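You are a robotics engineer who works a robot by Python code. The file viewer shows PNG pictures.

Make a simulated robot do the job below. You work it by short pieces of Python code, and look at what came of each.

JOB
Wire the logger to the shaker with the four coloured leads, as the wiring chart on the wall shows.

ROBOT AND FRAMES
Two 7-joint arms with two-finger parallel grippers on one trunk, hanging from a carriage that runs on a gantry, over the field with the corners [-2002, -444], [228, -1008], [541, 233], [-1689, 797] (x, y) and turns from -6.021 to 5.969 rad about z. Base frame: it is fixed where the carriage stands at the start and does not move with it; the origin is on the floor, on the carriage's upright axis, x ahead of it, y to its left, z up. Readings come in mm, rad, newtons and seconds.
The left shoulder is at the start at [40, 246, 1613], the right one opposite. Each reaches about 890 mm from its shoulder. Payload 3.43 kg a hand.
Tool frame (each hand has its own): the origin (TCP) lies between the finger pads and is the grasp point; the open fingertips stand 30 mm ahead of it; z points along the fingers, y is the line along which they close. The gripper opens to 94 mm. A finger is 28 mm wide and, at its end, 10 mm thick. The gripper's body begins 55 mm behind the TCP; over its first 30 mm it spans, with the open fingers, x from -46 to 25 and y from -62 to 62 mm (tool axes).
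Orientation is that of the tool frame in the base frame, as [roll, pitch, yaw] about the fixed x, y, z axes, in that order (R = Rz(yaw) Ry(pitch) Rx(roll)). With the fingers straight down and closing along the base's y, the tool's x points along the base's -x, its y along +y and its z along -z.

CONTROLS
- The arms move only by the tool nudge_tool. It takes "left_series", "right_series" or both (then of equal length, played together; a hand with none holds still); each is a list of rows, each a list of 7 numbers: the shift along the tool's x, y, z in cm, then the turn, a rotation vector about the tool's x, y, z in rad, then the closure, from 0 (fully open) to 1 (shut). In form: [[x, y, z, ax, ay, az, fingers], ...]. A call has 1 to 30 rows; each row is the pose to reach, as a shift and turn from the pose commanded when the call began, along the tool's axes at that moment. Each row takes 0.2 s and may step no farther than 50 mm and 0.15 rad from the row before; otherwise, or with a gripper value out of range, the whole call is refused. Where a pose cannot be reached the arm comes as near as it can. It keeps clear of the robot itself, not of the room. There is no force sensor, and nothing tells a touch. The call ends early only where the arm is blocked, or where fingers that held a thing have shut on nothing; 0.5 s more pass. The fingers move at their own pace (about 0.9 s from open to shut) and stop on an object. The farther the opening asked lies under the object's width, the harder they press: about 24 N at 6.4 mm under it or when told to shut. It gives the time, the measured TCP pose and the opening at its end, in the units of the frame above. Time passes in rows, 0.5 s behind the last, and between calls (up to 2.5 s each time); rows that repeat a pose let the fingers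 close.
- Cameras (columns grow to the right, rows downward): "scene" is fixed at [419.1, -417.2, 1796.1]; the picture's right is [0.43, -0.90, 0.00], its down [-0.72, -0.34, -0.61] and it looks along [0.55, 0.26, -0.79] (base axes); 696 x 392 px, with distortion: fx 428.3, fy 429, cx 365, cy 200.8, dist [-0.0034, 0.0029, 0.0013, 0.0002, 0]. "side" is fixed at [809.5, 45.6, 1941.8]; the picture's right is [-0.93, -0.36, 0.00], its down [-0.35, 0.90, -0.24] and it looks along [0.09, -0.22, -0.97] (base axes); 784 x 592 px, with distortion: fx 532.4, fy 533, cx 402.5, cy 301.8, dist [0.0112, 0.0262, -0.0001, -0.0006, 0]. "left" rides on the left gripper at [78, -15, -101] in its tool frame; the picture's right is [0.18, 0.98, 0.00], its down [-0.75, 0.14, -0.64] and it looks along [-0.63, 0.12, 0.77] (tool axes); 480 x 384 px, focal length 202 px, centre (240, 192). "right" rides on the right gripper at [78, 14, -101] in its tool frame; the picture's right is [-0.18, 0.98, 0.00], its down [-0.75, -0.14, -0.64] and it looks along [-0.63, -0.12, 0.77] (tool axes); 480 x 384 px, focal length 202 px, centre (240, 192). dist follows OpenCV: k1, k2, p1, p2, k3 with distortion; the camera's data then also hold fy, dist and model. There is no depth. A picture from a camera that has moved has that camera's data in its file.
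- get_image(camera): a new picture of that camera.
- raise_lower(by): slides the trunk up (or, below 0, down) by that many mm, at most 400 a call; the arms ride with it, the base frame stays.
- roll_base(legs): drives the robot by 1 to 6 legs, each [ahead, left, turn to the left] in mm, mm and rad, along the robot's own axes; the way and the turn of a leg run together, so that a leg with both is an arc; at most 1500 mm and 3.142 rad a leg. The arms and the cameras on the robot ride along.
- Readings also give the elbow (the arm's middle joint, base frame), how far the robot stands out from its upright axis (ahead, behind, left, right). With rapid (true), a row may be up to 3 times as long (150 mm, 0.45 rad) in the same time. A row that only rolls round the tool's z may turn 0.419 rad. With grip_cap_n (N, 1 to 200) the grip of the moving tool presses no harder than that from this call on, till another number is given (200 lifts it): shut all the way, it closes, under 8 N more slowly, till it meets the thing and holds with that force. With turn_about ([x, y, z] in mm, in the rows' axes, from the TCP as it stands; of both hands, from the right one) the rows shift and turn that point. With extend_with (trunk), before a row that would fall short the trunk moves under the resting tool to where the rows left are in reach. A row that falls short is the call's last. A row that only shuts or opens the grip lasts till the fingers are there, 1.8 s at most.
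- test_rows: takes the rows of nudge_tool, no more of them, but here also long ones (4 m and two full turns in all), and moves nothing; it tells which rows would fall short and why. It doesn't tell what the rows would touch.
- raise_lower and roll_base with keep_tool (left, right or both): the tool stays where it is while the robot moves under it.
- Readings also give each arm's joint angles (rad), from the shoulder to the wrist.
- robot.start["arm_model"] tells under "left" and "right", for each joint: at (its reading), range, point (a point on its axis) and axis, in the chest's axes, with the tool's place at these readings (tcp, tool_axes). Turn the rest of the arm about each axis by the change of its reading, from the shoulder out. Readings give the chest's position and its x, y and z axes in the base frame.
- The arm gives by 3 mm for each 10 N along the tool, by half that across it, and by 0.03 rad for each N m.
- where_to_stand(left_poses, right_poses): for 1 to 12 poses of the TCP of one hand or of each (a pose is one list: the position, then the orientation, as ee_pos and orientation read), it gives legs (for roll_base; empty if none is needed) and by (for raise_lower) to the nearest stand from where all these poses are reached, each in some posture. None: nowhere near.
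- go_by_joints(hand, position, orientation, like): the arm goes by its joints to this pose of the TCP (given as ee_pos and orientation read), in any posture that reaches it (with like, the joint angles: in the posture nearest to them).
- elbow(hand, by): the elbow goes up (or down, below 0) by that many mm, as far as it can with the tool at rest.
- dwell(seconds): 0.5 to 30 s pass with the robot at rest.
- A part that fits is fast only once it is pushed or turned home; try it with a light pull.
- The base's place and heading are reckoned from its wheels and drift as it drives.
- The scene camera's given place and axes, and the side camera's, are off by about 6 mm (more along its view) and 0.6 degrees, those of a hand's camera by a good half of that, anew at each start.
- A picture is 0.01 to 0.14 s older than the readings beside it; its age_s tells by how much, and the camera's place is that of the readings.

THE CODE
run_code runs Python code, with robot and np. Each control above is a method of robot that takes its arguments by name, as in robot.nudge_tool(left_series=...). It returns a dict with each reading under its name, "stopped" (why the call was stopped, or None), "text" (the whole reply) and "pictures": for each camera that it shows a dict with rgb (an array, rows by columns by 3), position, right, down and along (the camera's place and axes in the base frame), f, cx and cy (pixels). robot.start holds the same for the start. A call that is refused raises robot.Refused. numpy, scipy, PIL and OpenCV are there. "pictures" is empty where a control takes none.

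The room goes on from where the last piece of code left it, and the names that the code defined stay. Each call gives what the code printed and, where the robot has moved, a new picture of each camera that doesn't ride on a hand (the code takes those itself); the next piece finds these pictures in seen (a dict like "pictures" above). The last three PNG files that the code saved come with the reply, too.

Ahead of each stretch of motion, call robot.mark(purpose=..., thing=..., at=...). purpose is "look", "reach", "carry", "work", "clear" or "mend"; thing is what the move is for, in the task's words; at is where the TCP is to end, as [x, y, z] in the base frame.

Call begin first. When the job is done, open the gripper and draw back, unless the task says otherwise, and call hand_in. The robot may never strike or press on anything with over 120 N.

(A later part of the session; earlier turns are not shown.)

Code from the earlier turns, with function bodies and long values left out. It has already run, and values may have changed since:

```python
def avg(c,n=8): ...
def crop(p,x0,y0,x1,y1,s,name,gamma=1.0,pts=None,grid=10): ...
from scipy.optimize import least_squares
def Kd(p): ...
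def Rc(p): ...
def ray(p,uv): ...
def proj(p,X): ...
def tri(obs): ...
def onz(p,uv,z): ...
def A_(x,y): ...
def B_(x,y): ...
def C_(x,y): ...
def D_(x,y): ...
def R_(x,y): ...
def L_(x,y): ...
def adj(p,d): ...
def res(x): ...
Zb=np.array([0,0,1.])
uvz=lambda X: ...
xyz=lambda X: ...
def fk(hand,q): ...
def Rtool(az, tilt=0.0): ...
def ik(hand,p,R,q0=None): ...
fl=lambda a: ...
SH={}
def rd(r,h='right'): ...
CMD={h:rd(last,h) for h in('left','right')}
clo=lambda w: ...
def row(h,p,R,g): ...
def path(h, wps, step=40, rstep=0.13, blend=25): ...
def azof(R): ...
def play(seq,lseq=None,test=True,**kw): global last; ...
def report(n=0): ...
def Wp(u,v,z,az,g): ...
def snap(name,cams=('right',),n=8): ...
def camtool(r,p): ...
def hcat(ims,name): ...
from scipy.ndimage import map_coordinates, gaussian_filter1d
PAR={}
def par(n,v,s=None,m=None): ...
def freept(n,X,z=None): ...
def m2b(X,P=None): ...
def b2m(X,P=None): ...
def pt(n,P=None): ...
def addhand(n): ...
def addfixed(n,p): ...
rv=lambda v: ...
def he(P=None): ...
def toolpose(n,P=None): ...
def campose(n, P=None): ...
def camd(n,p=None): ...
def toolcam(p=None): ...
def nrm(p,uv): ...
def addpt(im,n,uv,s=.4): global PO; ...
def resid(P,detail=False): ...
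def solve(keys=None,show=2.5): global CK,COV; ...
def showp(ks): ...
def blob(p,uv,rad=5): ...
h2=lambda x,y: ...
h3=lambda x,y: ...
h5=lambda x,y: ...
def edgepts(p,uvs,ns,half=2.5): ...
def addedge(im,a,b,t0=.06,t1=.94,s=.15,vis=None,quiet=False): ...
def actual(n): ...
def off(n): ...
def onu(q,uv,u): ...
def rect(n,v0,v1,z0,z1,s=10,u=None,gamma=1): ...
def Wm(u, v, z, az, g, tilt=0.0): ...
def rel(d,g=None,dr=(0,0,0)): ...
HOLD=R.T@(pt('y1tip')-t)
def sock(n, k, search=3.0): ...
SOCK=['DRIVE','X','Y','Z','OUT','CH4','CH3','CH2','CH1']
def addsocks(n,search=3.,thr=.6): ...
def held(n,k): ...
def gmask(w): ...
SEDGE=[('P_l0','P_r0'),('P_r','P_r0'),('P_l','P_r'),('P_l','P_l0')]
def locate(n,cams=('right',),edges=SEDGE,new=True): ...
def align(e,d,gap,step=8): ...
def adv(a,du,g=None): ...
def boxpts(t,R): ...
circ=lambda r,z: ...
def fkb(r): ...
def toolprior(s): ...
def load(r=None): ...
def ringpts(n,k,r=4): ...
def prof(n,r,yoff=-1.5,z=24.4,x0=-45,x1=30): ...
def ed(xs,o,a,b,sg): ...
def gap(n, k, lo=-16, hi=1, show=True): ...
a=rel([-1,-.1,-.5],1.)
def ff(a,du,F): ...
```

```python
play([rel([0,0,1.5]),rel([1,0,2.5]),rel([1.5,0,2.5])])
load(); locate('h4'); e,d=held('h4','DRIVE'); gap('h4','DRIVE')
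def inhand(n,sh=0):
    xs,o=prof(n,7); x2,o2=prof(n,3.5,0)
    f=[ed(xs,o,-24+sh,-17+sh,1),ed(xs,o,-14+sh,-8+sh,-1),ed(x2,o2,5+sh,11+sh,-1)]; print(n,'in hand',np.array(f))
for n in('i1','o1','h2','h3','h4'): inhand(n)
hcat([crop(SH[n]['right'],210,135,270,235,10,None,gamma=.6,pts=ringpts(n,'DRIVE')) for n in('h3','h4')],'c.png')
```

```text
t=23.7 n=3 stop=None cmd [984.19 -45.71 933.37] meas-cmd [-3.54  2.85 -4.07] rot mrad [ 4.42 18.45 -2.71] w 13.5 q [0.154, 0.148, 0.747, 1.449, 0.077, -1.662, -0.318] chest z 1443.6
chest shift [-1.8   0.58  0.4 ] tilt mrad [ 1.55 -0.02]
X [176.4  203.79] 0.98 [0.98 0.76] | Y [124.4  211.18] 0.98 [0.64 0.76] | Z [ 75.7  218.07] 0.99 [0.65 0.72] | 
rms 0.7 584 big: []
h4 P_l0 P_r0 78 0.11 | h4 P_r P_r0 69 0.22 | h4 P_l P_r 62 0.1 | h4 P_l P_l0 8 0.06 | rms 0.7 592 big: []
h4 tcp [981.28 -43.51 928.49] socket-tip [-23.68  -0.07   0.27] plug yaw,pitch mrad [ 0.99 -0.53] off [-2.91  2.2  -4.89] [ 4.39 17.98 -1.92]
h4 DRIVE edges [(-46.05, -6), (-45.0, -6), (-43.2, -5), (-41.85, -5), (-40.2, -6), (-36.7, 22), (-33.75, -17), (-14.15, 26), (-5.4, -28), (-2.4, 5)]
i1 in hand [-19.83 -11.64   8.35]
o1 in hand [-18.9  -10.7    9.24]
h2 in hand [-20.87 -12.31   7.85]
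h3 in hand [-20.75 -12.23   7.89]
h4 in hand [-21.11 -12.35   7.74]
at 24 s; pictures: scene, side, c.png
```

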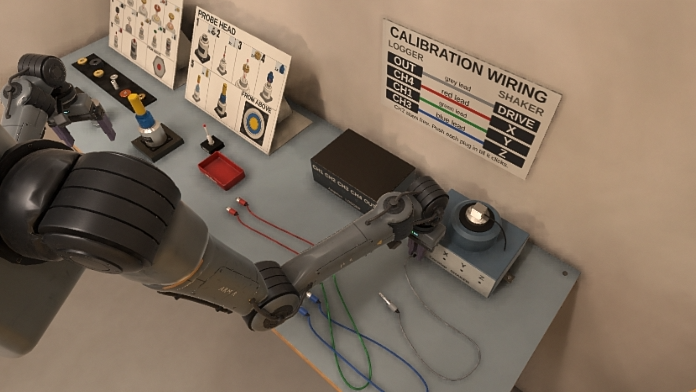

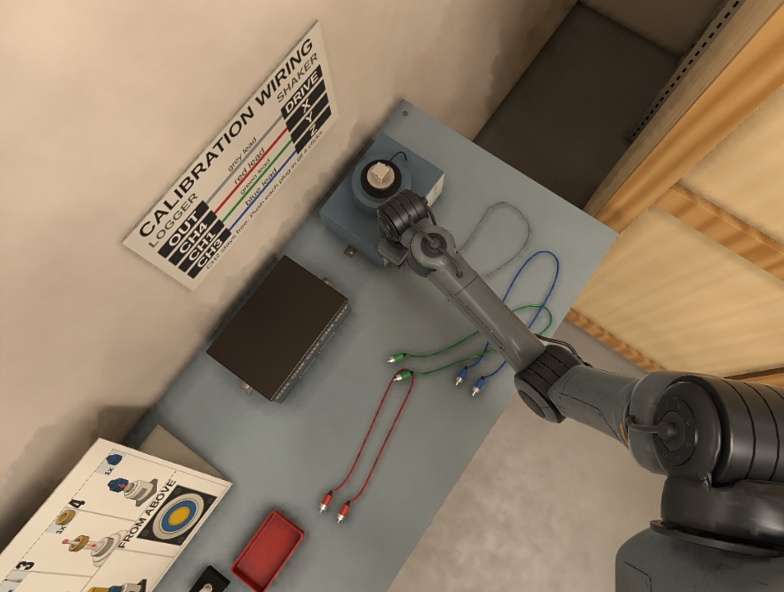

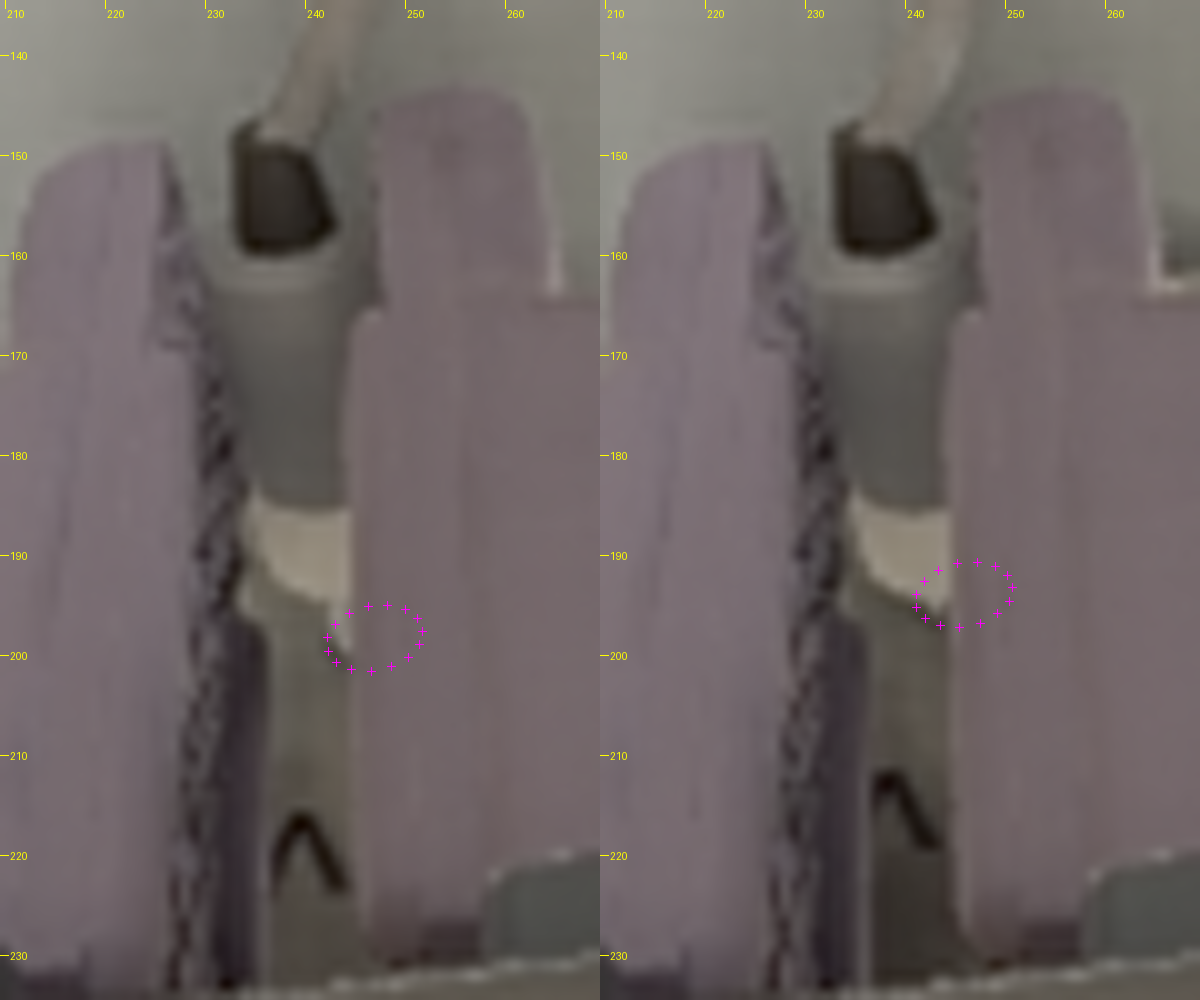

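```python
play([rel([3,0,0]),rel([6,0,.3]),rel([8,0,1.3],dr=(0,-.004,0)),rel([8.5,0,1.6],dr=(0,-.005,0))])
load(); locate('h5'); e,d=held('h5','DRIVE'); gap('h5','DRIVE'); inhand('h5')
hcat([crop(SH[n]['right'],210,135,270,235,10,None,gamma=.6,pts=ringpts(n,'DRIVE',7)) for n in('h4','h5')],'c.png')
```

```text
t=24.7 n=4 stop=None cmd [992.69 -45.71 934.97] meas-cmd [-6.76  3.57 -6.67] rot mrad [ 3.42 25.45 -2.72] w 13.5 q [0.169, 0.161, 0.74, 1.424, 0.077, -1.658, -0.312] chest z 1443.6
chest shift [-2.31  0.55  0.4 ] tilt mrad [ 1.87 -0.04]
X [173.67 198.42] 0.98 [ 0.26 -1.08] | Y [120.81 206.15] 0.98 [-0.63 -1.06] | Z [ 71.31 213.36] 0.99 [-1.27 -1.08] | 
rms 0.7 604 big: []
h5 P_l0 P_r0 83 0.12 | h5 P_r P_r0 66 0.1 | h5 P_l P_r 70 0.1 | h5 P_l P_l0 13 0.1 | rms 0.7 612 big: []
h5 tcp [987.37 -43.45 928.63] socket-tip [-29.73  -0.05   0.2 ] plug yaw,pitch mrad [ 0.15 -2.17] off [-5.32  2.26 -6.34] [ 3.08 24.61 -2.76]
h5 DRIVE edges [(-39.8, -6), (-36.9, -4), (-35.7, -4), (-34.15, -5), (-30.4, 19), (-27.6, -12), (-8.0, 27), (0.5, -29)]
h5 in hand [-20.81 -12.4    7.61]
at 25 s; pictures: scene, side, c.png
```

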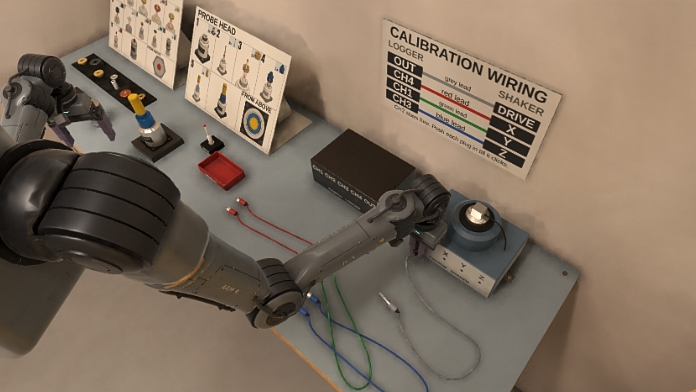

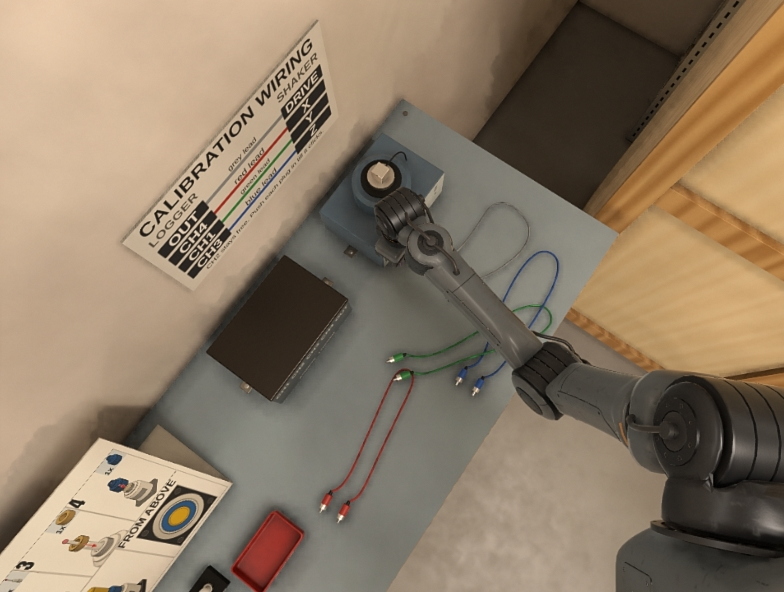

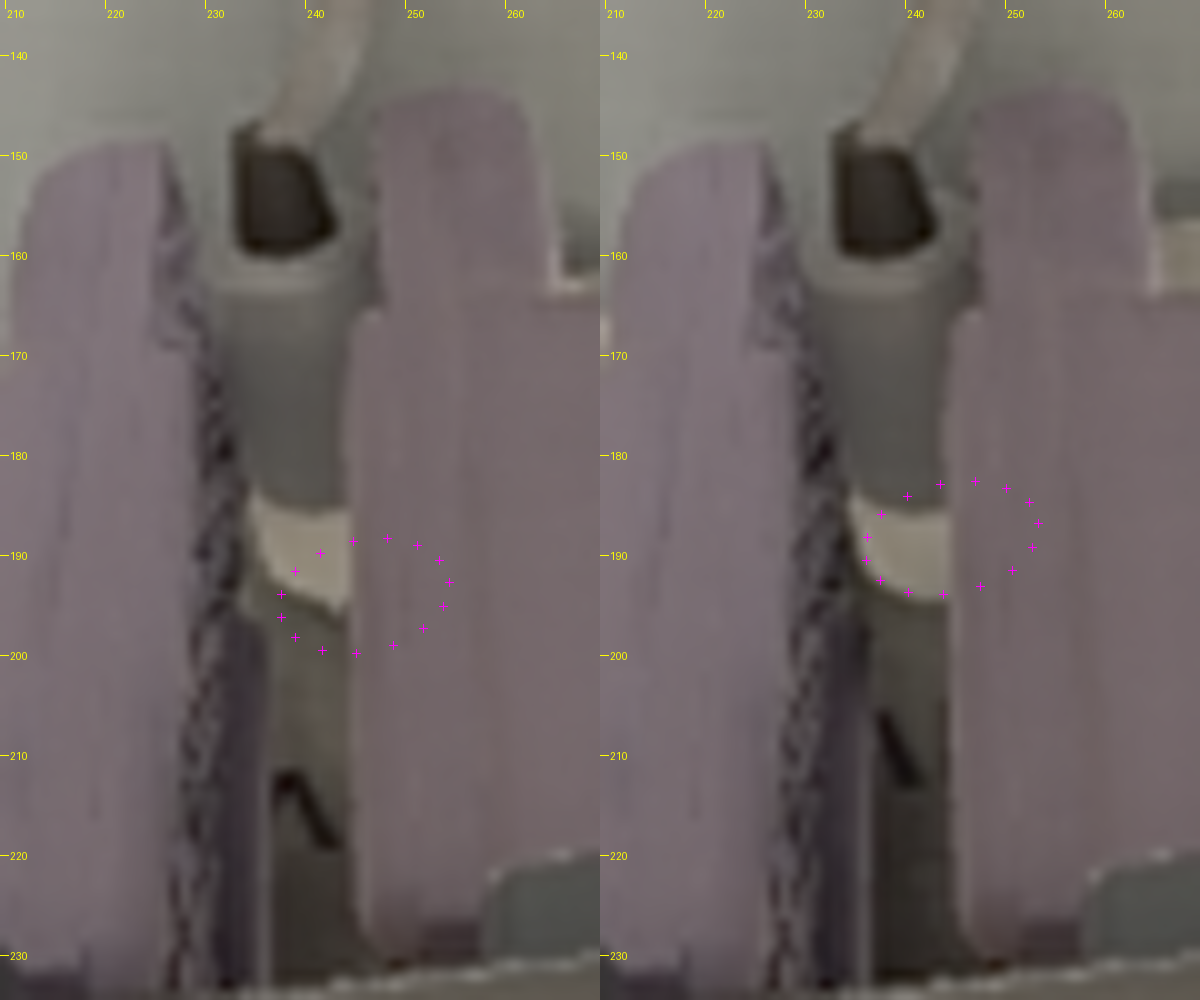

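```python
play([rel([2,0,.6],dr=(0,-.005,0))])
load(); locate('h6'); e,d=held('h6','DRIVE'); gap('h6','DRIVE'); inhand('h6')
hcat([crop(SH[n]['right'],210,135,270,235,10,None,gamma=.6,pts=ringpts(n,'DRIVE',7)) for n in('h5','h6')],'c.png')
```

```text
t=25.2 n=1 stop=None cmd [994.69 -45.71 935.57] meas-cmd [-8.57  3.62 -7.07] rot mrad [ 2.46 30.44 -4.72] w 13.5 q [0.173, 0.164, 0.738, 1.419, 0.079, -1.66, -0.312] chest z 1443.5
chest shift [-2.16  0.79  0.3 ] tilt mrad [ 2.6  -0.07]
X [173.67 198.31] 0.98 [ 0.91 -0.76] | Y [120.88 206.09] 0.98 [ 0.4  -0.71] | Z [ 71.41 213.34] 0.98 [ 0.15 -0.71] | 
rms 0.7 624 big: []
h6 P_l0 P_r0 86 0.12 | h6 P_r P_r0 70 0.06 | h6 P_l P_r 70 0.1 | h6 P_l P_l0 13 0.11 | rms 0.7 632 big: []
h6 tcp [987.48 -43.44 928.8 ] socket-tip [-29.81  -0.03   0.12] plug yaw,pitch mrad [-0.8  -3.79] off [-7.21  2.28 -6.78] [ 3.3  31.23 -3.7 ]
h6 DRIVE edges [(-39.05, -7), (-35.85, -5), (-33.85, -5), (-30.2, 20), (-27.25, -11), (-7.8, 26), (0.6, -28)]
h6 in hand [-20.71 -12.4    7.58]
at 25 s; pictures: scene, side, c.png
```

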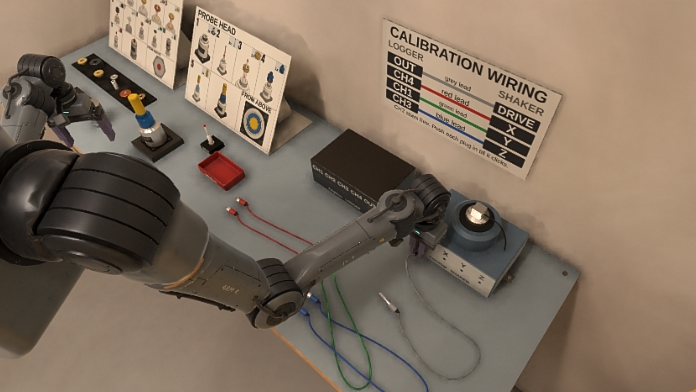

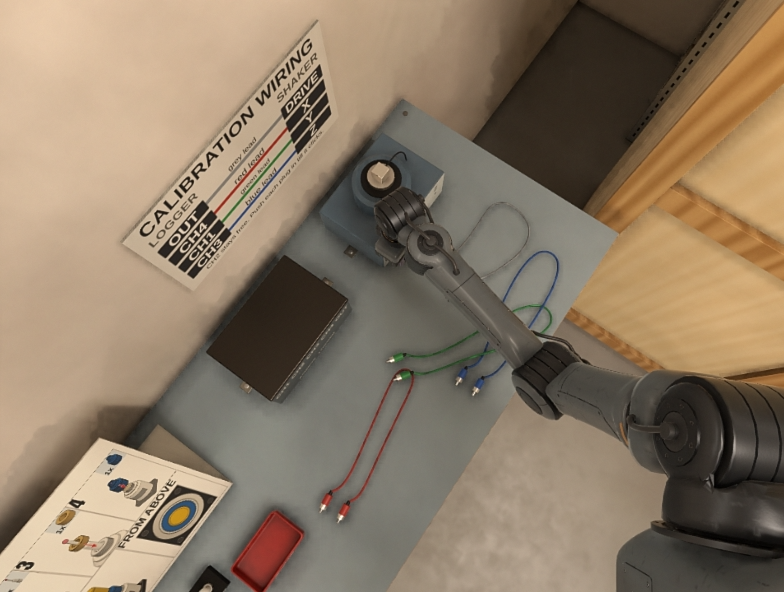

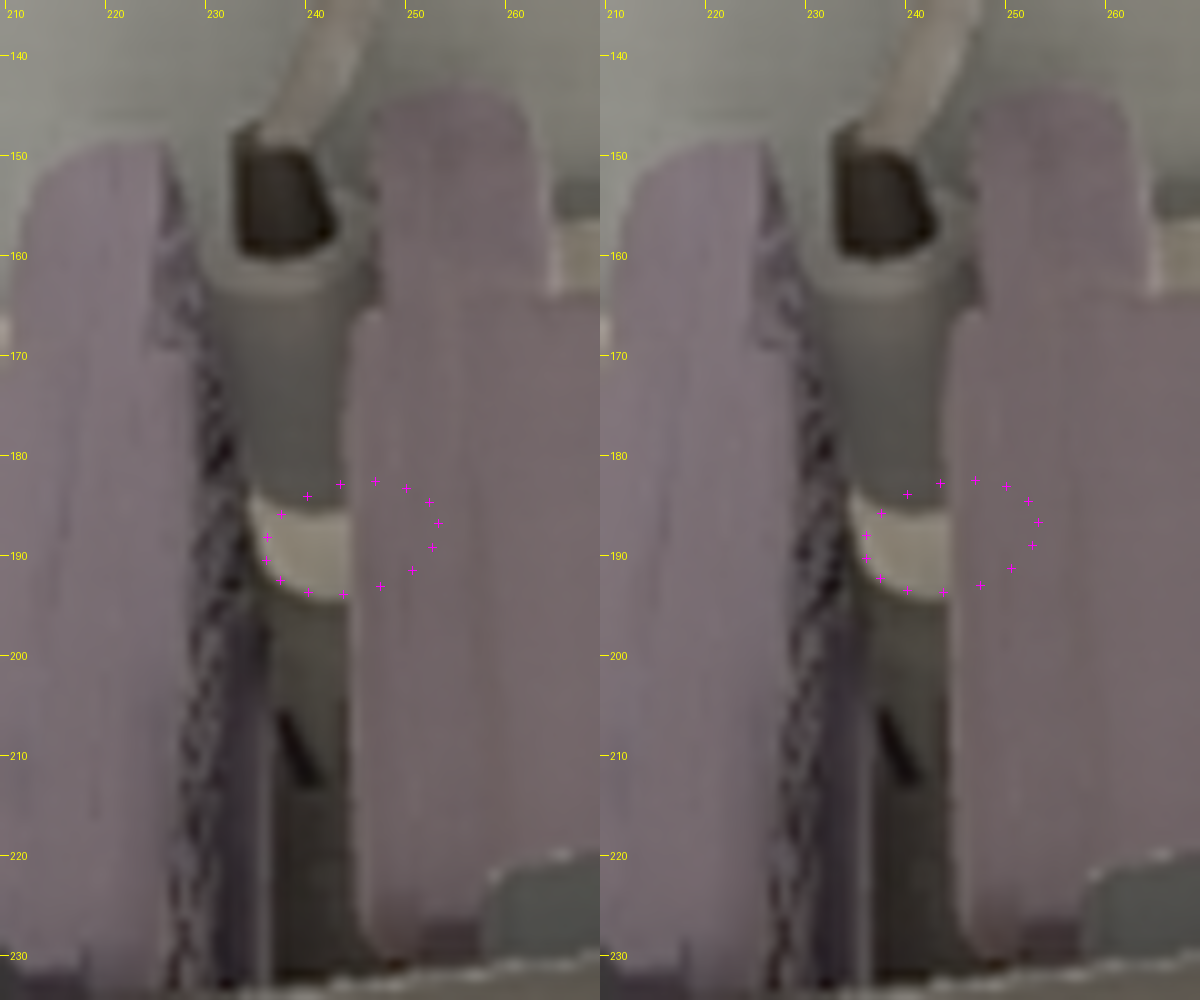

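```python
STp=np.array([2.0,2.25,-.6]); STr=np.array([0,-1.5,-2.])
def pull(n,amount=3.):
    op,orr=off(n); dp=op-STp+np.array([-1,0,-.4])*amount; dp[1]=0; th=(orr[1]-STr[1]+2.2*amount)/1000
    play([rel(dp*f,dr=(0,th*f,0)) for f in(.45,.8,1)]); load()
robot.mark(purpose='work',thing='light pull on the grey plug in DRIVE',at=fl(m2b([985,PAR['vD'],928.8])))
pull('h6'); locate('t1c'); e,d=held('t1c','DRIVE'); gap('t1c','DRIVE'); inhand('t1c')
s=snap('tmp',('side','scene'))
hcat([crop(s['scene'],350,260,450,360,6,None,gamma=.7,pts=proj(camd('scene'),[pt('y2tip'),pt('y2tail')])),crop(s['side'],410,240,510,340,6,None,gamma=.7,pts=proj(camd('side'),[pt('y2tip'),pt('y2tail')]))],'b.png')
```

```text
t=26.1 n=3 stop=None cmd [982.48 -45.71 928.2 ] meas-cmd [3.55 3.59 0.3 ] rot mrad [ 0.37 -6.89 -4.75] w 13.5 q [0.162, 0.157, 0.738, 1.429, 0.079, -1.662, -0.311] chest z 1443.6
chest shift [0.51 0.85 0.4 ] tilt mrad [-0.75  0.12]
X [173.74 198.22] 0.98 [ 0.98 -1.16] | Y [121.07 205.9 ] 0.98 [ 0.41 -1.12] | Z [ 71.74 213.1 ] 0.98 [ 0.11 -1.09] | 
rms 0.7 644 big: []
t1c P_l0 P_r0 83 0.12 | t1c P_r P_r0 70 0.19 | t1c P_l P_r 69 0.1 | t1c P_l P_l0 13 0.1 | rms 0.7 652 big: []
t1c tcp [987.44 -43.37 928.91] socket-tip [-29.73  -0.04   0.06] plug yaw,pitch mrad [-0.91 -4.96] off [4.95 2.34 0.72] [ 1.41 -6.93 -3.87]
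t1c DRIVE edges [(-39.1, -8), (-36.8, -5), (-35.1, -5), (-33.9, -5), (-30.15, 20), (-27.1, -14), (-7.8, 27), (0.6, -28)]
t1c in hand [-20.73 -12.39   7.57]
at 26 s; pictures: scene, side, b.png
```

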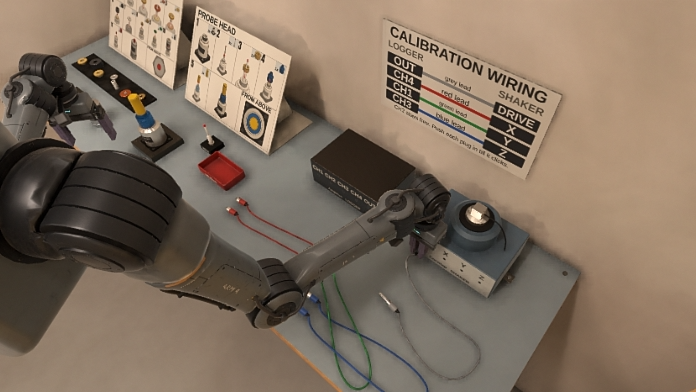

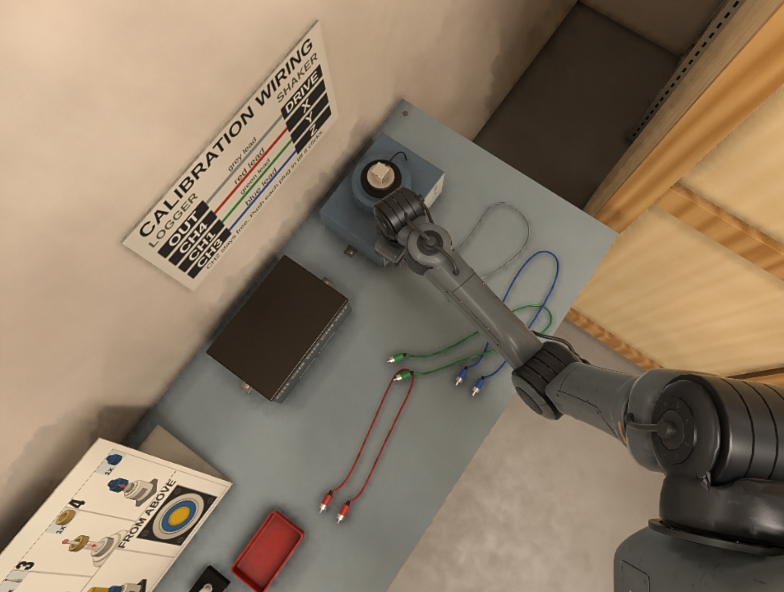

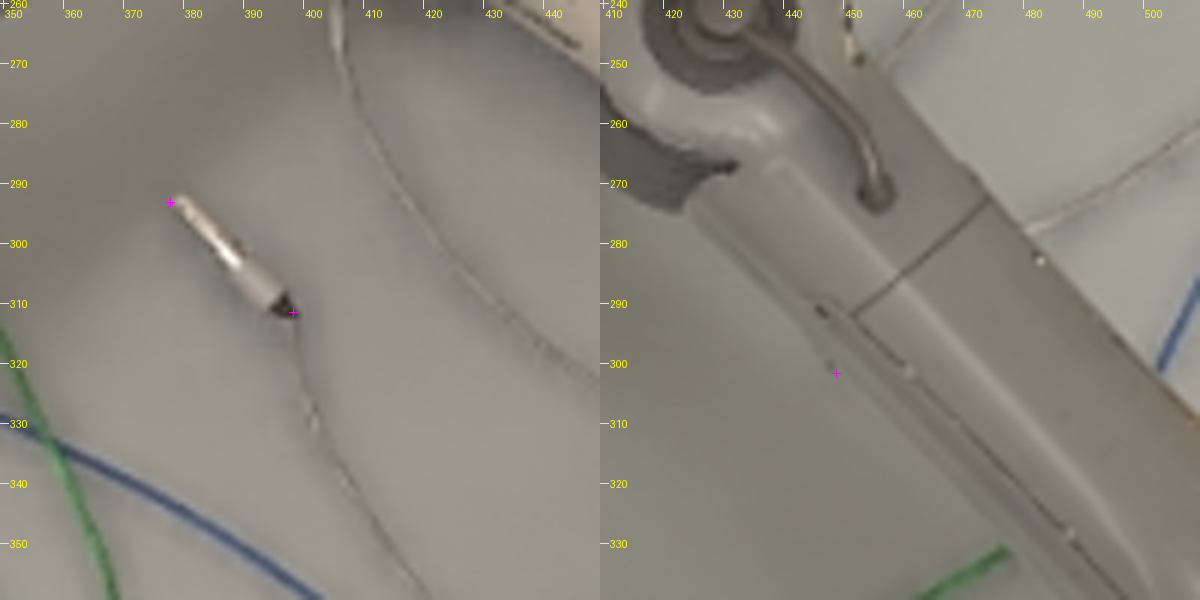

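```python
sc=camd('scene'); tip=onz(sc,(350+179/6-.5,260+197/6-.5),PAR['zp']); tail=pt('y2tail'); dd=(tip-tail)/np.linalg.norm(tip-tail); az=np.degrees(np.arctan2(dd[1],dd[0])); G=tail+14*dd; print(G,az)
OFFp=STp.copy(); OFFr=STr/1000
def release(thing):
    robot.mark(purpose='clear',thing=thing,at=fl(CMD['right'][0]+[0,0,25]))
    play([rel([1.5,0,.6],clo(30))])
release('grey plug in DRIVE')
robot.mark(purpose='reach',thing='grey lead, second plug',at=fl(m2b([G[0],G[1],891.7])))
play(path('right',[rel([-3,0,32]),Wm(G[0],G[1],945,az,clo(30))],step=35,rstep=.14,blend=14))
s=snap('pre2',('right','scene','side')); addhand('pre2'); SOCK.remove('DRIVE')
locate('pre2',new=False); print(actual('pre2')[0],*off('pre2'))
crop(s['right'],0,0,480,330,3,'a.png',grid=20,gamma=.8,pts=ringpts('pre2','DRIVE',7))
```

```text
[848.88 -79.25 867.31] 81.83894913482617
t=27.1 n=1 stop=None cmd [983.98 -45.71 928.8 ] meas-cmd [ 1.95  2.33 -0.6 ] rot mrad [ 1.36 -1.89 -4.76] w 30.3 q [0.164, 0.159, 0.738, 1.422, 0.079, -1.66, -0.311] chest z 1442.8
t=30.5 n=13 stop=None cmd [846.88 -81.49 945.6 ] meas-cmd [ 3.57  3.64 -0.4 ] rot mrad [-0.37 -4.07 -3.98] w 30.3 q [0.009, -0.136, 1.105, 1.859, -0.389, -1.752, -1.634] chest z 1442.6
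X [ 60.56 182.54] 0.98 [0.35 0.91] | 
rms 0.7 660 big: []
pre2 P_l0 P_r0 144 0.13 | pre2 P_l P_r 81 0.08 | pre2 P_l P_l0 23 0.54 | rms 0.7 664 big: []
[849.22 -77.45 944.24] [ 2.34  4.05 -1.36] [-0.91 -3.73 -5.  ]
at 30 s; pictures: scene, side, a.png
```

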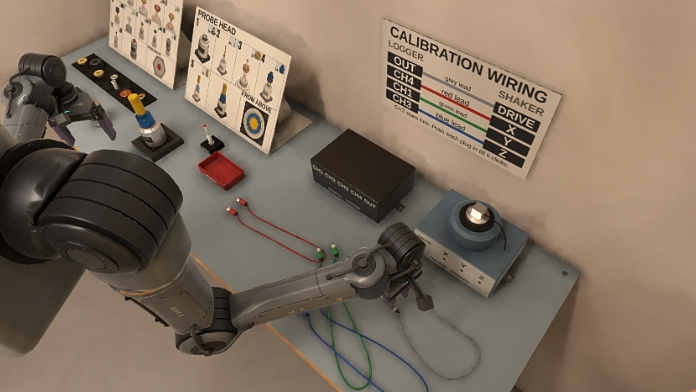

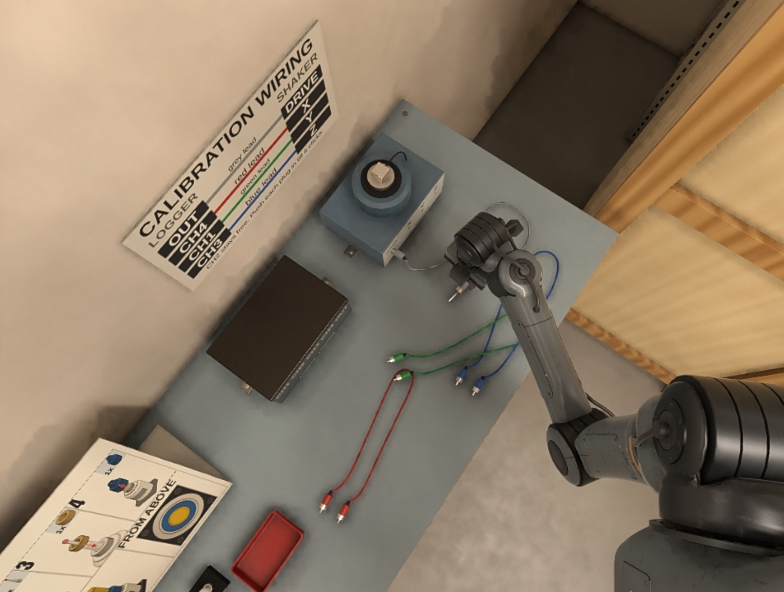

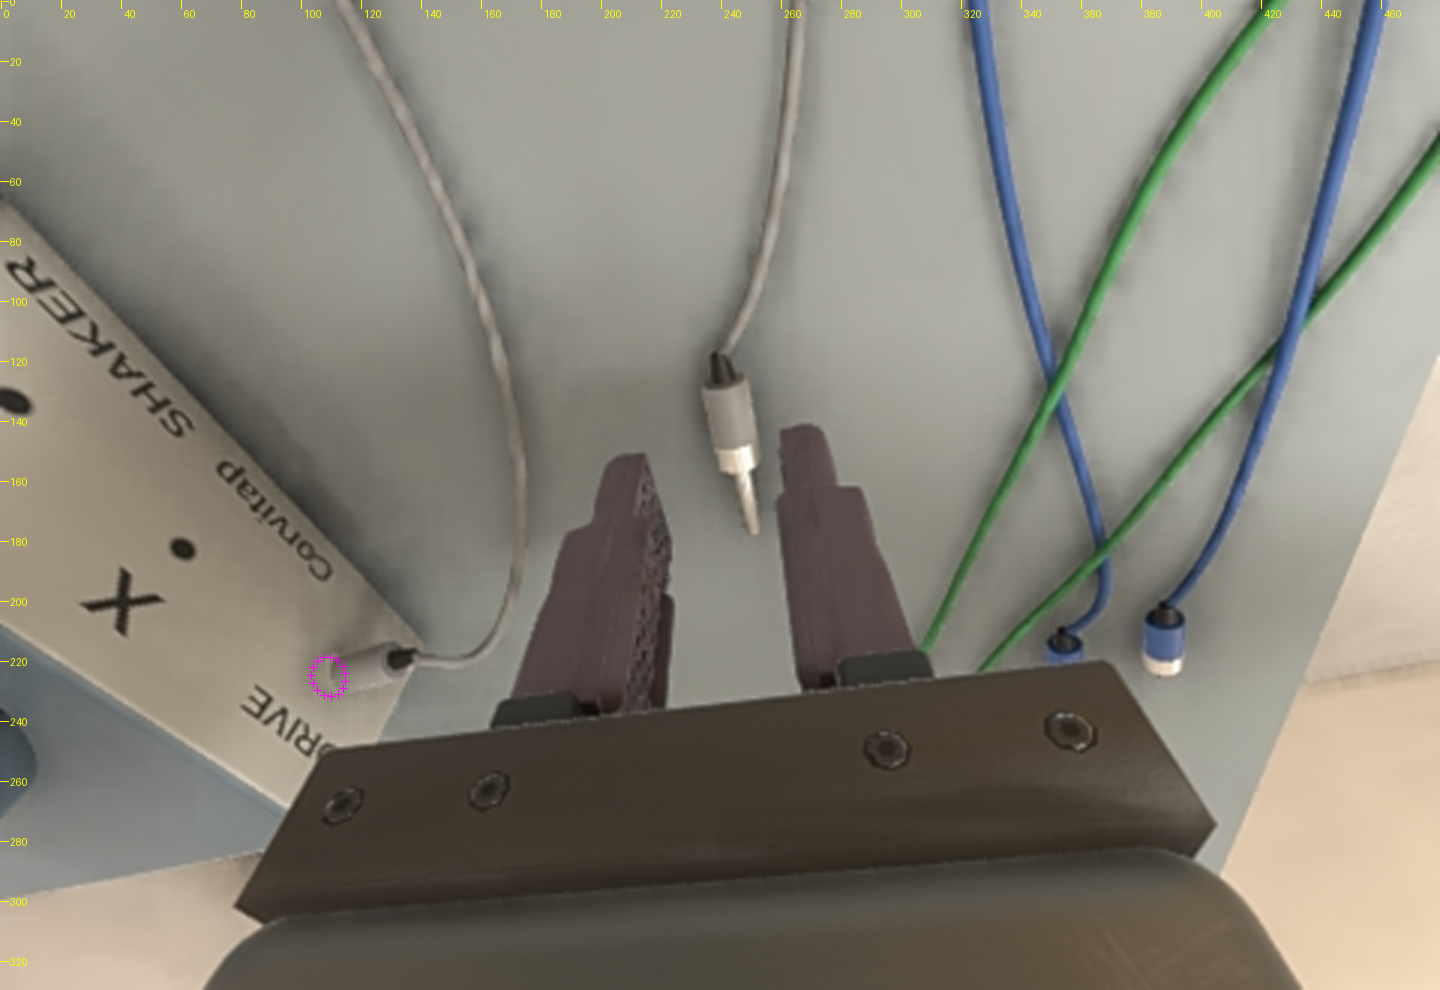

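```python
def plugpts(q,x,pin):
    c=np.array([x[0],x[1],x[3] if len(x)>3 else PAR['zp']]); d=np.array([np.cos(x[2]),np.sin(x[2]),0]); w=np.cross(Zb,d)
    e=q['position']-c; e-=d*(e@d); D=np.linalg.norm(e); e/=D; n=np.cross(d,e); X=[];T=[]
    for r,ss in [(7,np.arange(-26,-1,1.5))]+([(3.1,np.arange(6,26,2))] if pin>20 else []):
        for sg in(-1,1):
            for s_ in ss: X.append(c+d*s_+r*(e*r/D+sg*n*np.sqrt(1-(r/D)**2))); T.append(d)
    for s_ in(0,-8.4):
        for a_ in np.linspace(-.9,.9,9):
            if s_==0 and abs(a_)<.5: continue
            X.append(c+d*s_+7*(e*np.cos(a_)+n*np.sin(a_))); T.append(-e*np.sin(a_)+n*np.cos(a_))
    X=np.array(X); uv=proj(q,X); t=proj(q,X+.1*np.array(T))-uv; t/=np.linalg.norm(t,axis=1)[:,None]
    return uv,t[:,::-1]*[1,-1]
def fitplug(q,x0,pin=8,name='a.png',s=10):
    x=np.array([x0[0],x0[1],np.radians(x0[2])])
    for half in(3,2,1.5,1.2):
        uv,n=plugpts(q,x,pin); e=edgepts(q,uv,n,half); k=e[:,2]>3
        f=lambda y:(((plugpts(q,y,pin)[0]-e[:,:2])*n).sum(1))[k]
        o=least_squares(f,x,loss='soft_l1',f_scale=.3,x_scale=[1,1,.03]); x=o.x
    uv,n=plugpts(q,x,pin); c=uv.mean(0).astype(int); im=crop(q,max(0,c[0]-35),max(0,c[1]-40),c[0]+35,c[1]+40,s,name,gamma=.7,pts=uv)
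    print('plug collar',x[:2],'az',round(np.degrees(x[2]),1),'n',k.sum(),'rms',round(o.fun.std(),2)); return np.array([x[0],x[1],np.degrees(x[2])])
x=fitplug(camd('pre2'),np.r_[(G+20*dd)[:2],az],30)
xg=fitplug(camd('g1'),[888.6,-61,85.2],30,'b.png')
t,R=actual('g1'); print(R.T@(np.r_[xg[:2],PAR['zp']]-t))
```

```text
plug collar [850.12 -58.38] az 80.9 n 54 rms 0.26
plug collar [888.46 -61.7 ] az 84.7 n 55 rms 0.34
[-19.     0.6   26.01]
at 30 s; pictures: a.png, b.png
```

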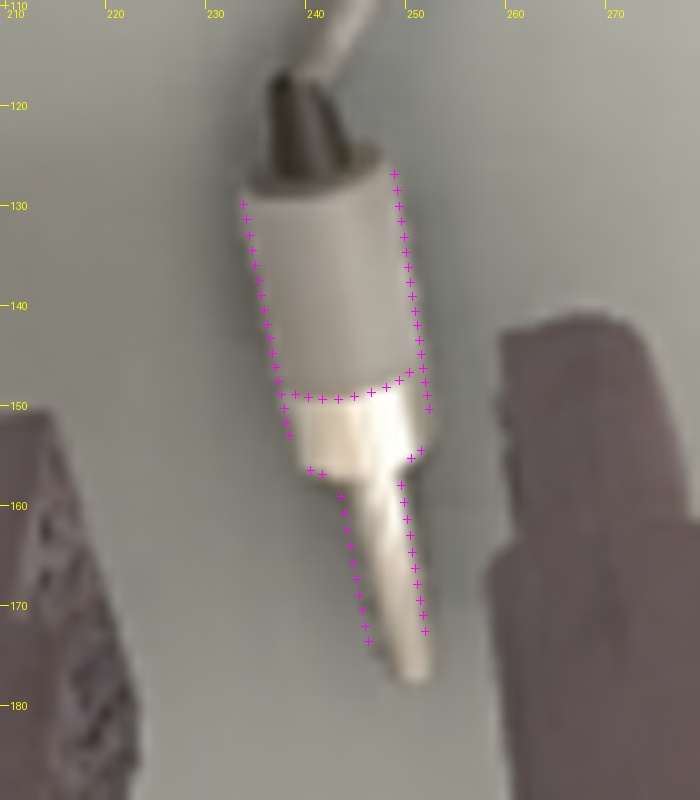

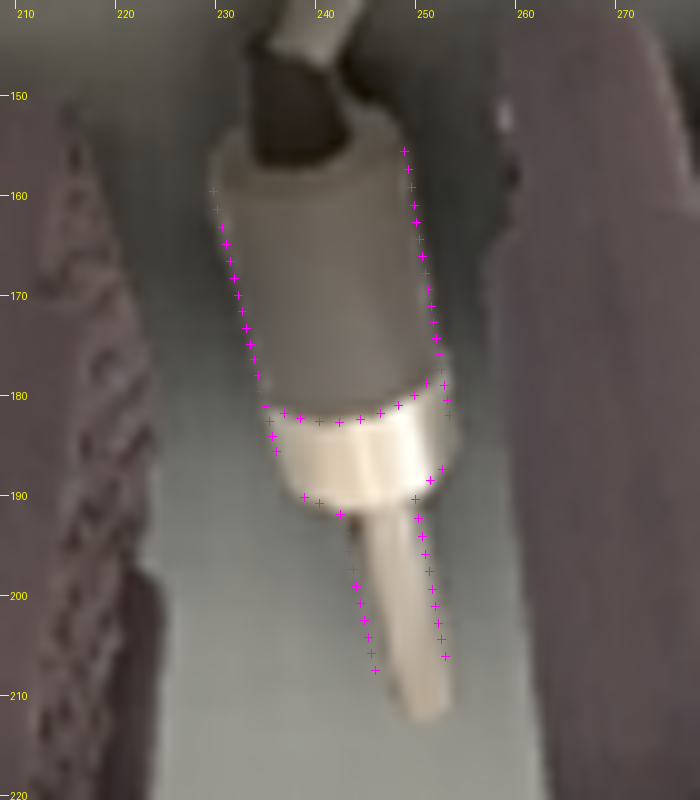

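```python
def grasp(x,n,thing,back=20.5,w=30,edges=SEDGE):
    d=np.array([np.cos(np.radians(x[2])),np.sin(np.radians(x[2]))]); G=x[:2]-back*d; z=PAR['zp']+24.4
    robot.mark(purpose='reach',thing=thing,at=fl(m2b([G[0],G[1],z])))
    a=Wm(G[0],G[1],z,x[2],clo(w)); b=Wm(G[0],G[1],z+18,x[2],clo(w))
    play(path('right',[b,a],step=25,blend=10)+[(a[0],a[1],1.)])
    locate(n,edges=edges); print(actual(n)[0],*off(n))
def sethold(n,pin):
    global HOLD
    t,R=actual(n); xs,o=prof(n,7); f=np.array([ed(xs,o,-25,-17,1),ed(xs,o,-16,-8,-1)]); xa=(f[0]+2*(f[1]-8.4))/3
    c=onz(camd(n),proj(toolcam(),[xa,0,17.4])[0],PAR['zp']+7)-[0,0,7]; h=R.T@(c-t); HOLD=np.array([h[0]-pin,0,h[2]]); print('apparent',f,'collar in tool',h,'tool pitch',round(R[2,0]*1000,1))
OFFp=np.array([2.4,3.2,-.8]); OFFr=np.array([-1,-2.5,-2])/1000
grasp(x,'c2','grey lead, second plug'); sethold('c1',30); sethold('c2',30); inhand('c2')
crop(SH['c2']['right'],0,0,480,330,3,'a.png',grid=20,gamma=.8)
```

```text
t=32.5 n=5 stop=None cmd [844.48 -81.81 892.51] meas-cmd [ 2.73  2.93 -2.11] rot mrad [-1.89 -1.76  0.06] w 13.2 q [-0.051, -0.11, 1.056, 1.717, -0.38, -1.599, -1.578] chest z 1442.6

rms 0.69 670 big: []
c2 P_l0 P_r0 106 0.25 | c2 P_l P_r 37 0.12 | rms 0.7 674 big: []
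[845.79 -77.94 890.6 ] [ 1.31  3.88 -1.91] [-1.91 -2.07  1.11]
apparent [-19.89 -11.57] collar in tool [-19.93   0.    24.38] tool pitch 0.7
apparent [-21.24 -12.74] collar in tool [-20.21   0.14  23.27] tool pitch 1.0
c2 in hand [-21.24 -12.74   7.37]
at 33 s; pictures: scene, side, a.png
```

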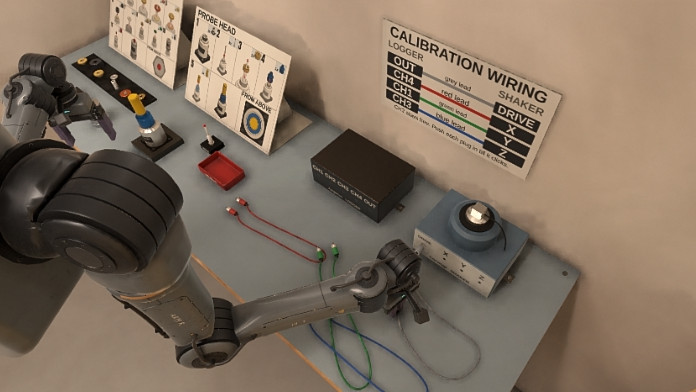

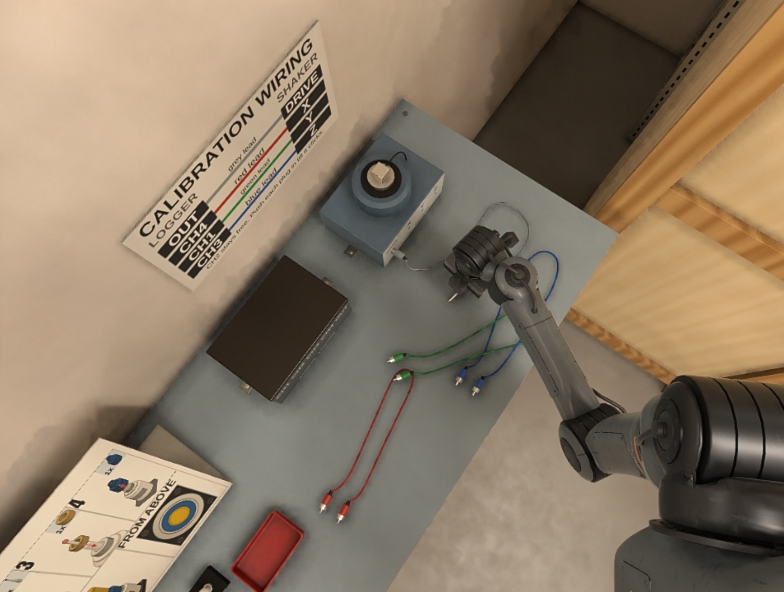

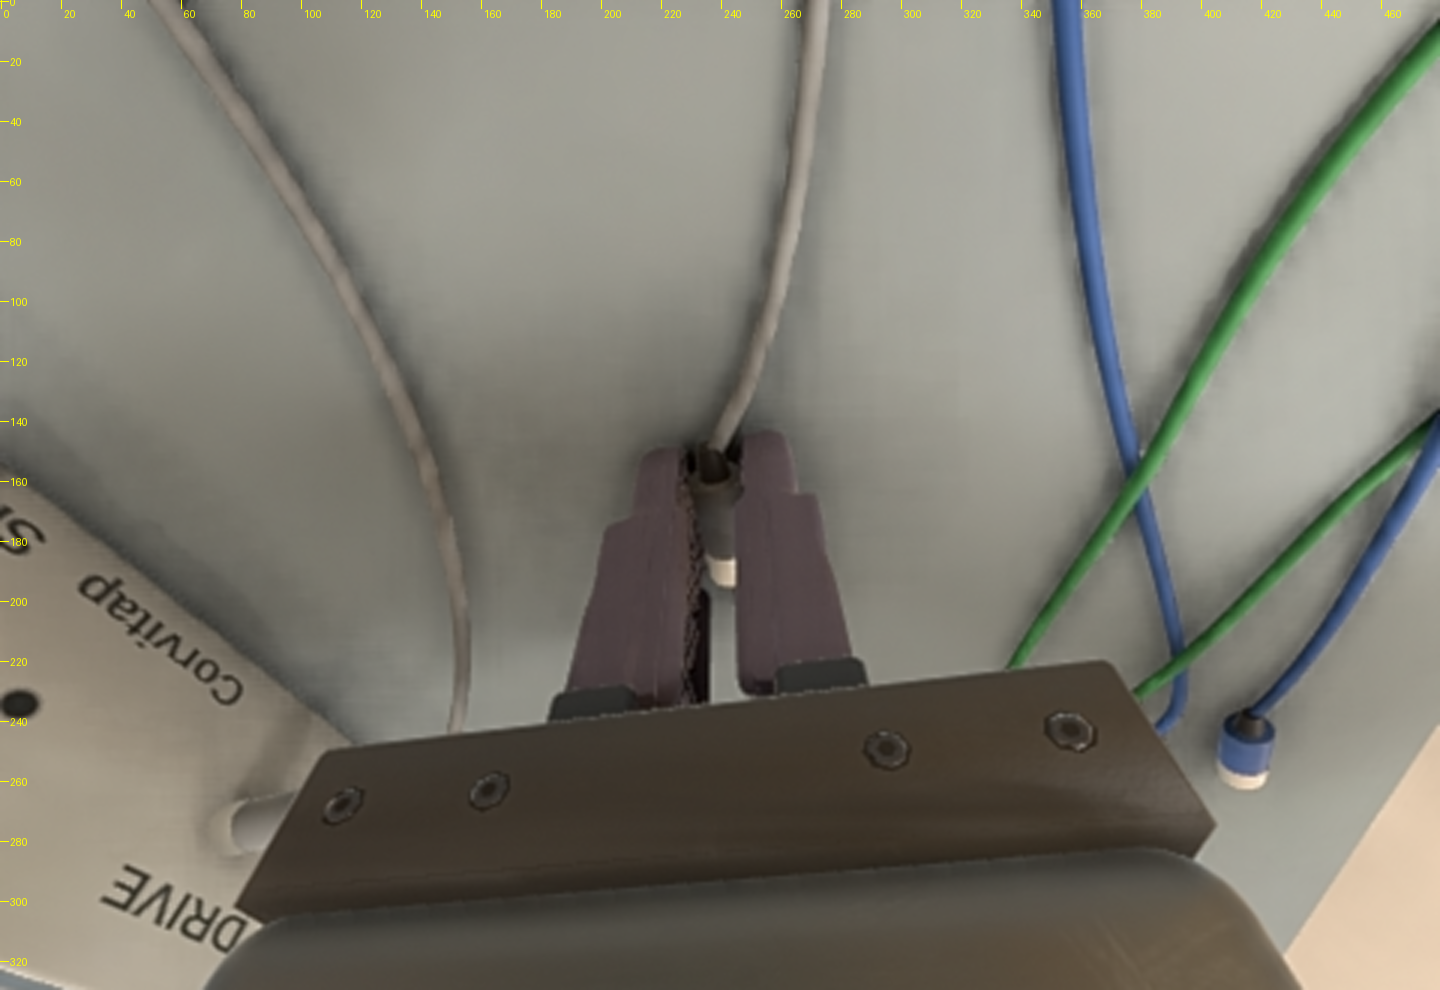

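```python
addpt('c2','X',blob(SH['c2']['right'],h3(19,704),9),.25); solve([f'c2:{i}' for i in range(6)],show=3); sethold('c2',30)
zi=PAR['Hz']+HOLD[2]
robot.mark(purpose='carry',thing='grey lead plug to logger OUT',at=fl(m2b([988,PAR['vOUT'],zi])))
OFFp=STp.copy(); OFFr=STr/1000
play(path('right',[rel([0,0,38]),Wm(934,92,zi,4,1.)],step=38,rstep=.14,blend=18))
locate('w2',('right','scene','side')); print(actual('w2')[0],*off('w2')); inhand('w2')
crop(SH['w2']['right'],0,0,480,330,3,'a.png',grid=20,gamma=.7,pts=proj(camd('w2'),[pt(k) for k in SOCK]))
```

```text
rms 0.7 676 big: []
apparent [-21.24 -12.74] collar in tool [-20.2    0.15  23.26] tool pitch 0.8
t=33.7 n=13 stop=stopped in row 5 (right hand): the held thing left the tool; the commanded pose is now the measured one cmd [932.01  89.75 928.22] meas-cmd [ -66.   -127.16    0.98] rot mrad [   2.15   -0.46 1012.57] w 0.0 q [-0.049, -0.115, 0.916, 1.82, -0.237, -1.705, -1.253] chest z 1442.6
clock: 33.7
left_ee_pos: [834.3, 611.2, 1029.7]
left_orientation: [-3.14, 0.0, -2.473]
left_gripper_width: 94.0
left_joint angles: [0.293, -0.021, 0.262, 1.634, -0.271, -1.923, 0.408]
left_elbow: [524.8, 450.0, 1128.1]
right_ee_pos: [830.4, -248.6, 929.2]
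right_orientation: [3.14, 0.0, -2.305]
right_gripper_width: 0.0
right_joint angles: [-0.049, -0.115, 0.916, 1.82, -0.237, -1.705, -1.253]
right_elbow: [532.7, -46.5, 1105.0]
right joints allow a turn about the tool's z of: [5.236, -2.443]
trunk travel left (down, up): [-596.0, 185.0]
robot x, y, heading: [430.9, 167.9, 0.269]
stands out: [556.0, 94.0, 383.0, 562.0]
chest position: [429.8, 167.7, 1442.6]
chest axes: [[0.9639, 0.2663, 0.0], [-0.2663, 0.9639, 0.0002], [0.0001, -0.0002, 1.0]]
stopped in row 5 (right hand): the held thing left the tool; the commanded pose is now the measured one
X [ 59.94 203.41] 0.98 [-0.26  0.13] | 
rms 0.69 684 big: []
w2 P_l0 P_r0 128 0.14 | w2 P_l P_r 56 0.09 | w2 P_l P_l0 13 0.4 | rms 0.7 690 big: []
[865.44 -36.79 928.38] [ -66.57 -126.54    0.15] [   2.92    0.56 1011.94]
w2 in hand [-20.8  -13.85   9.79]
at 34 s; pictures: scene, side, a.png
```

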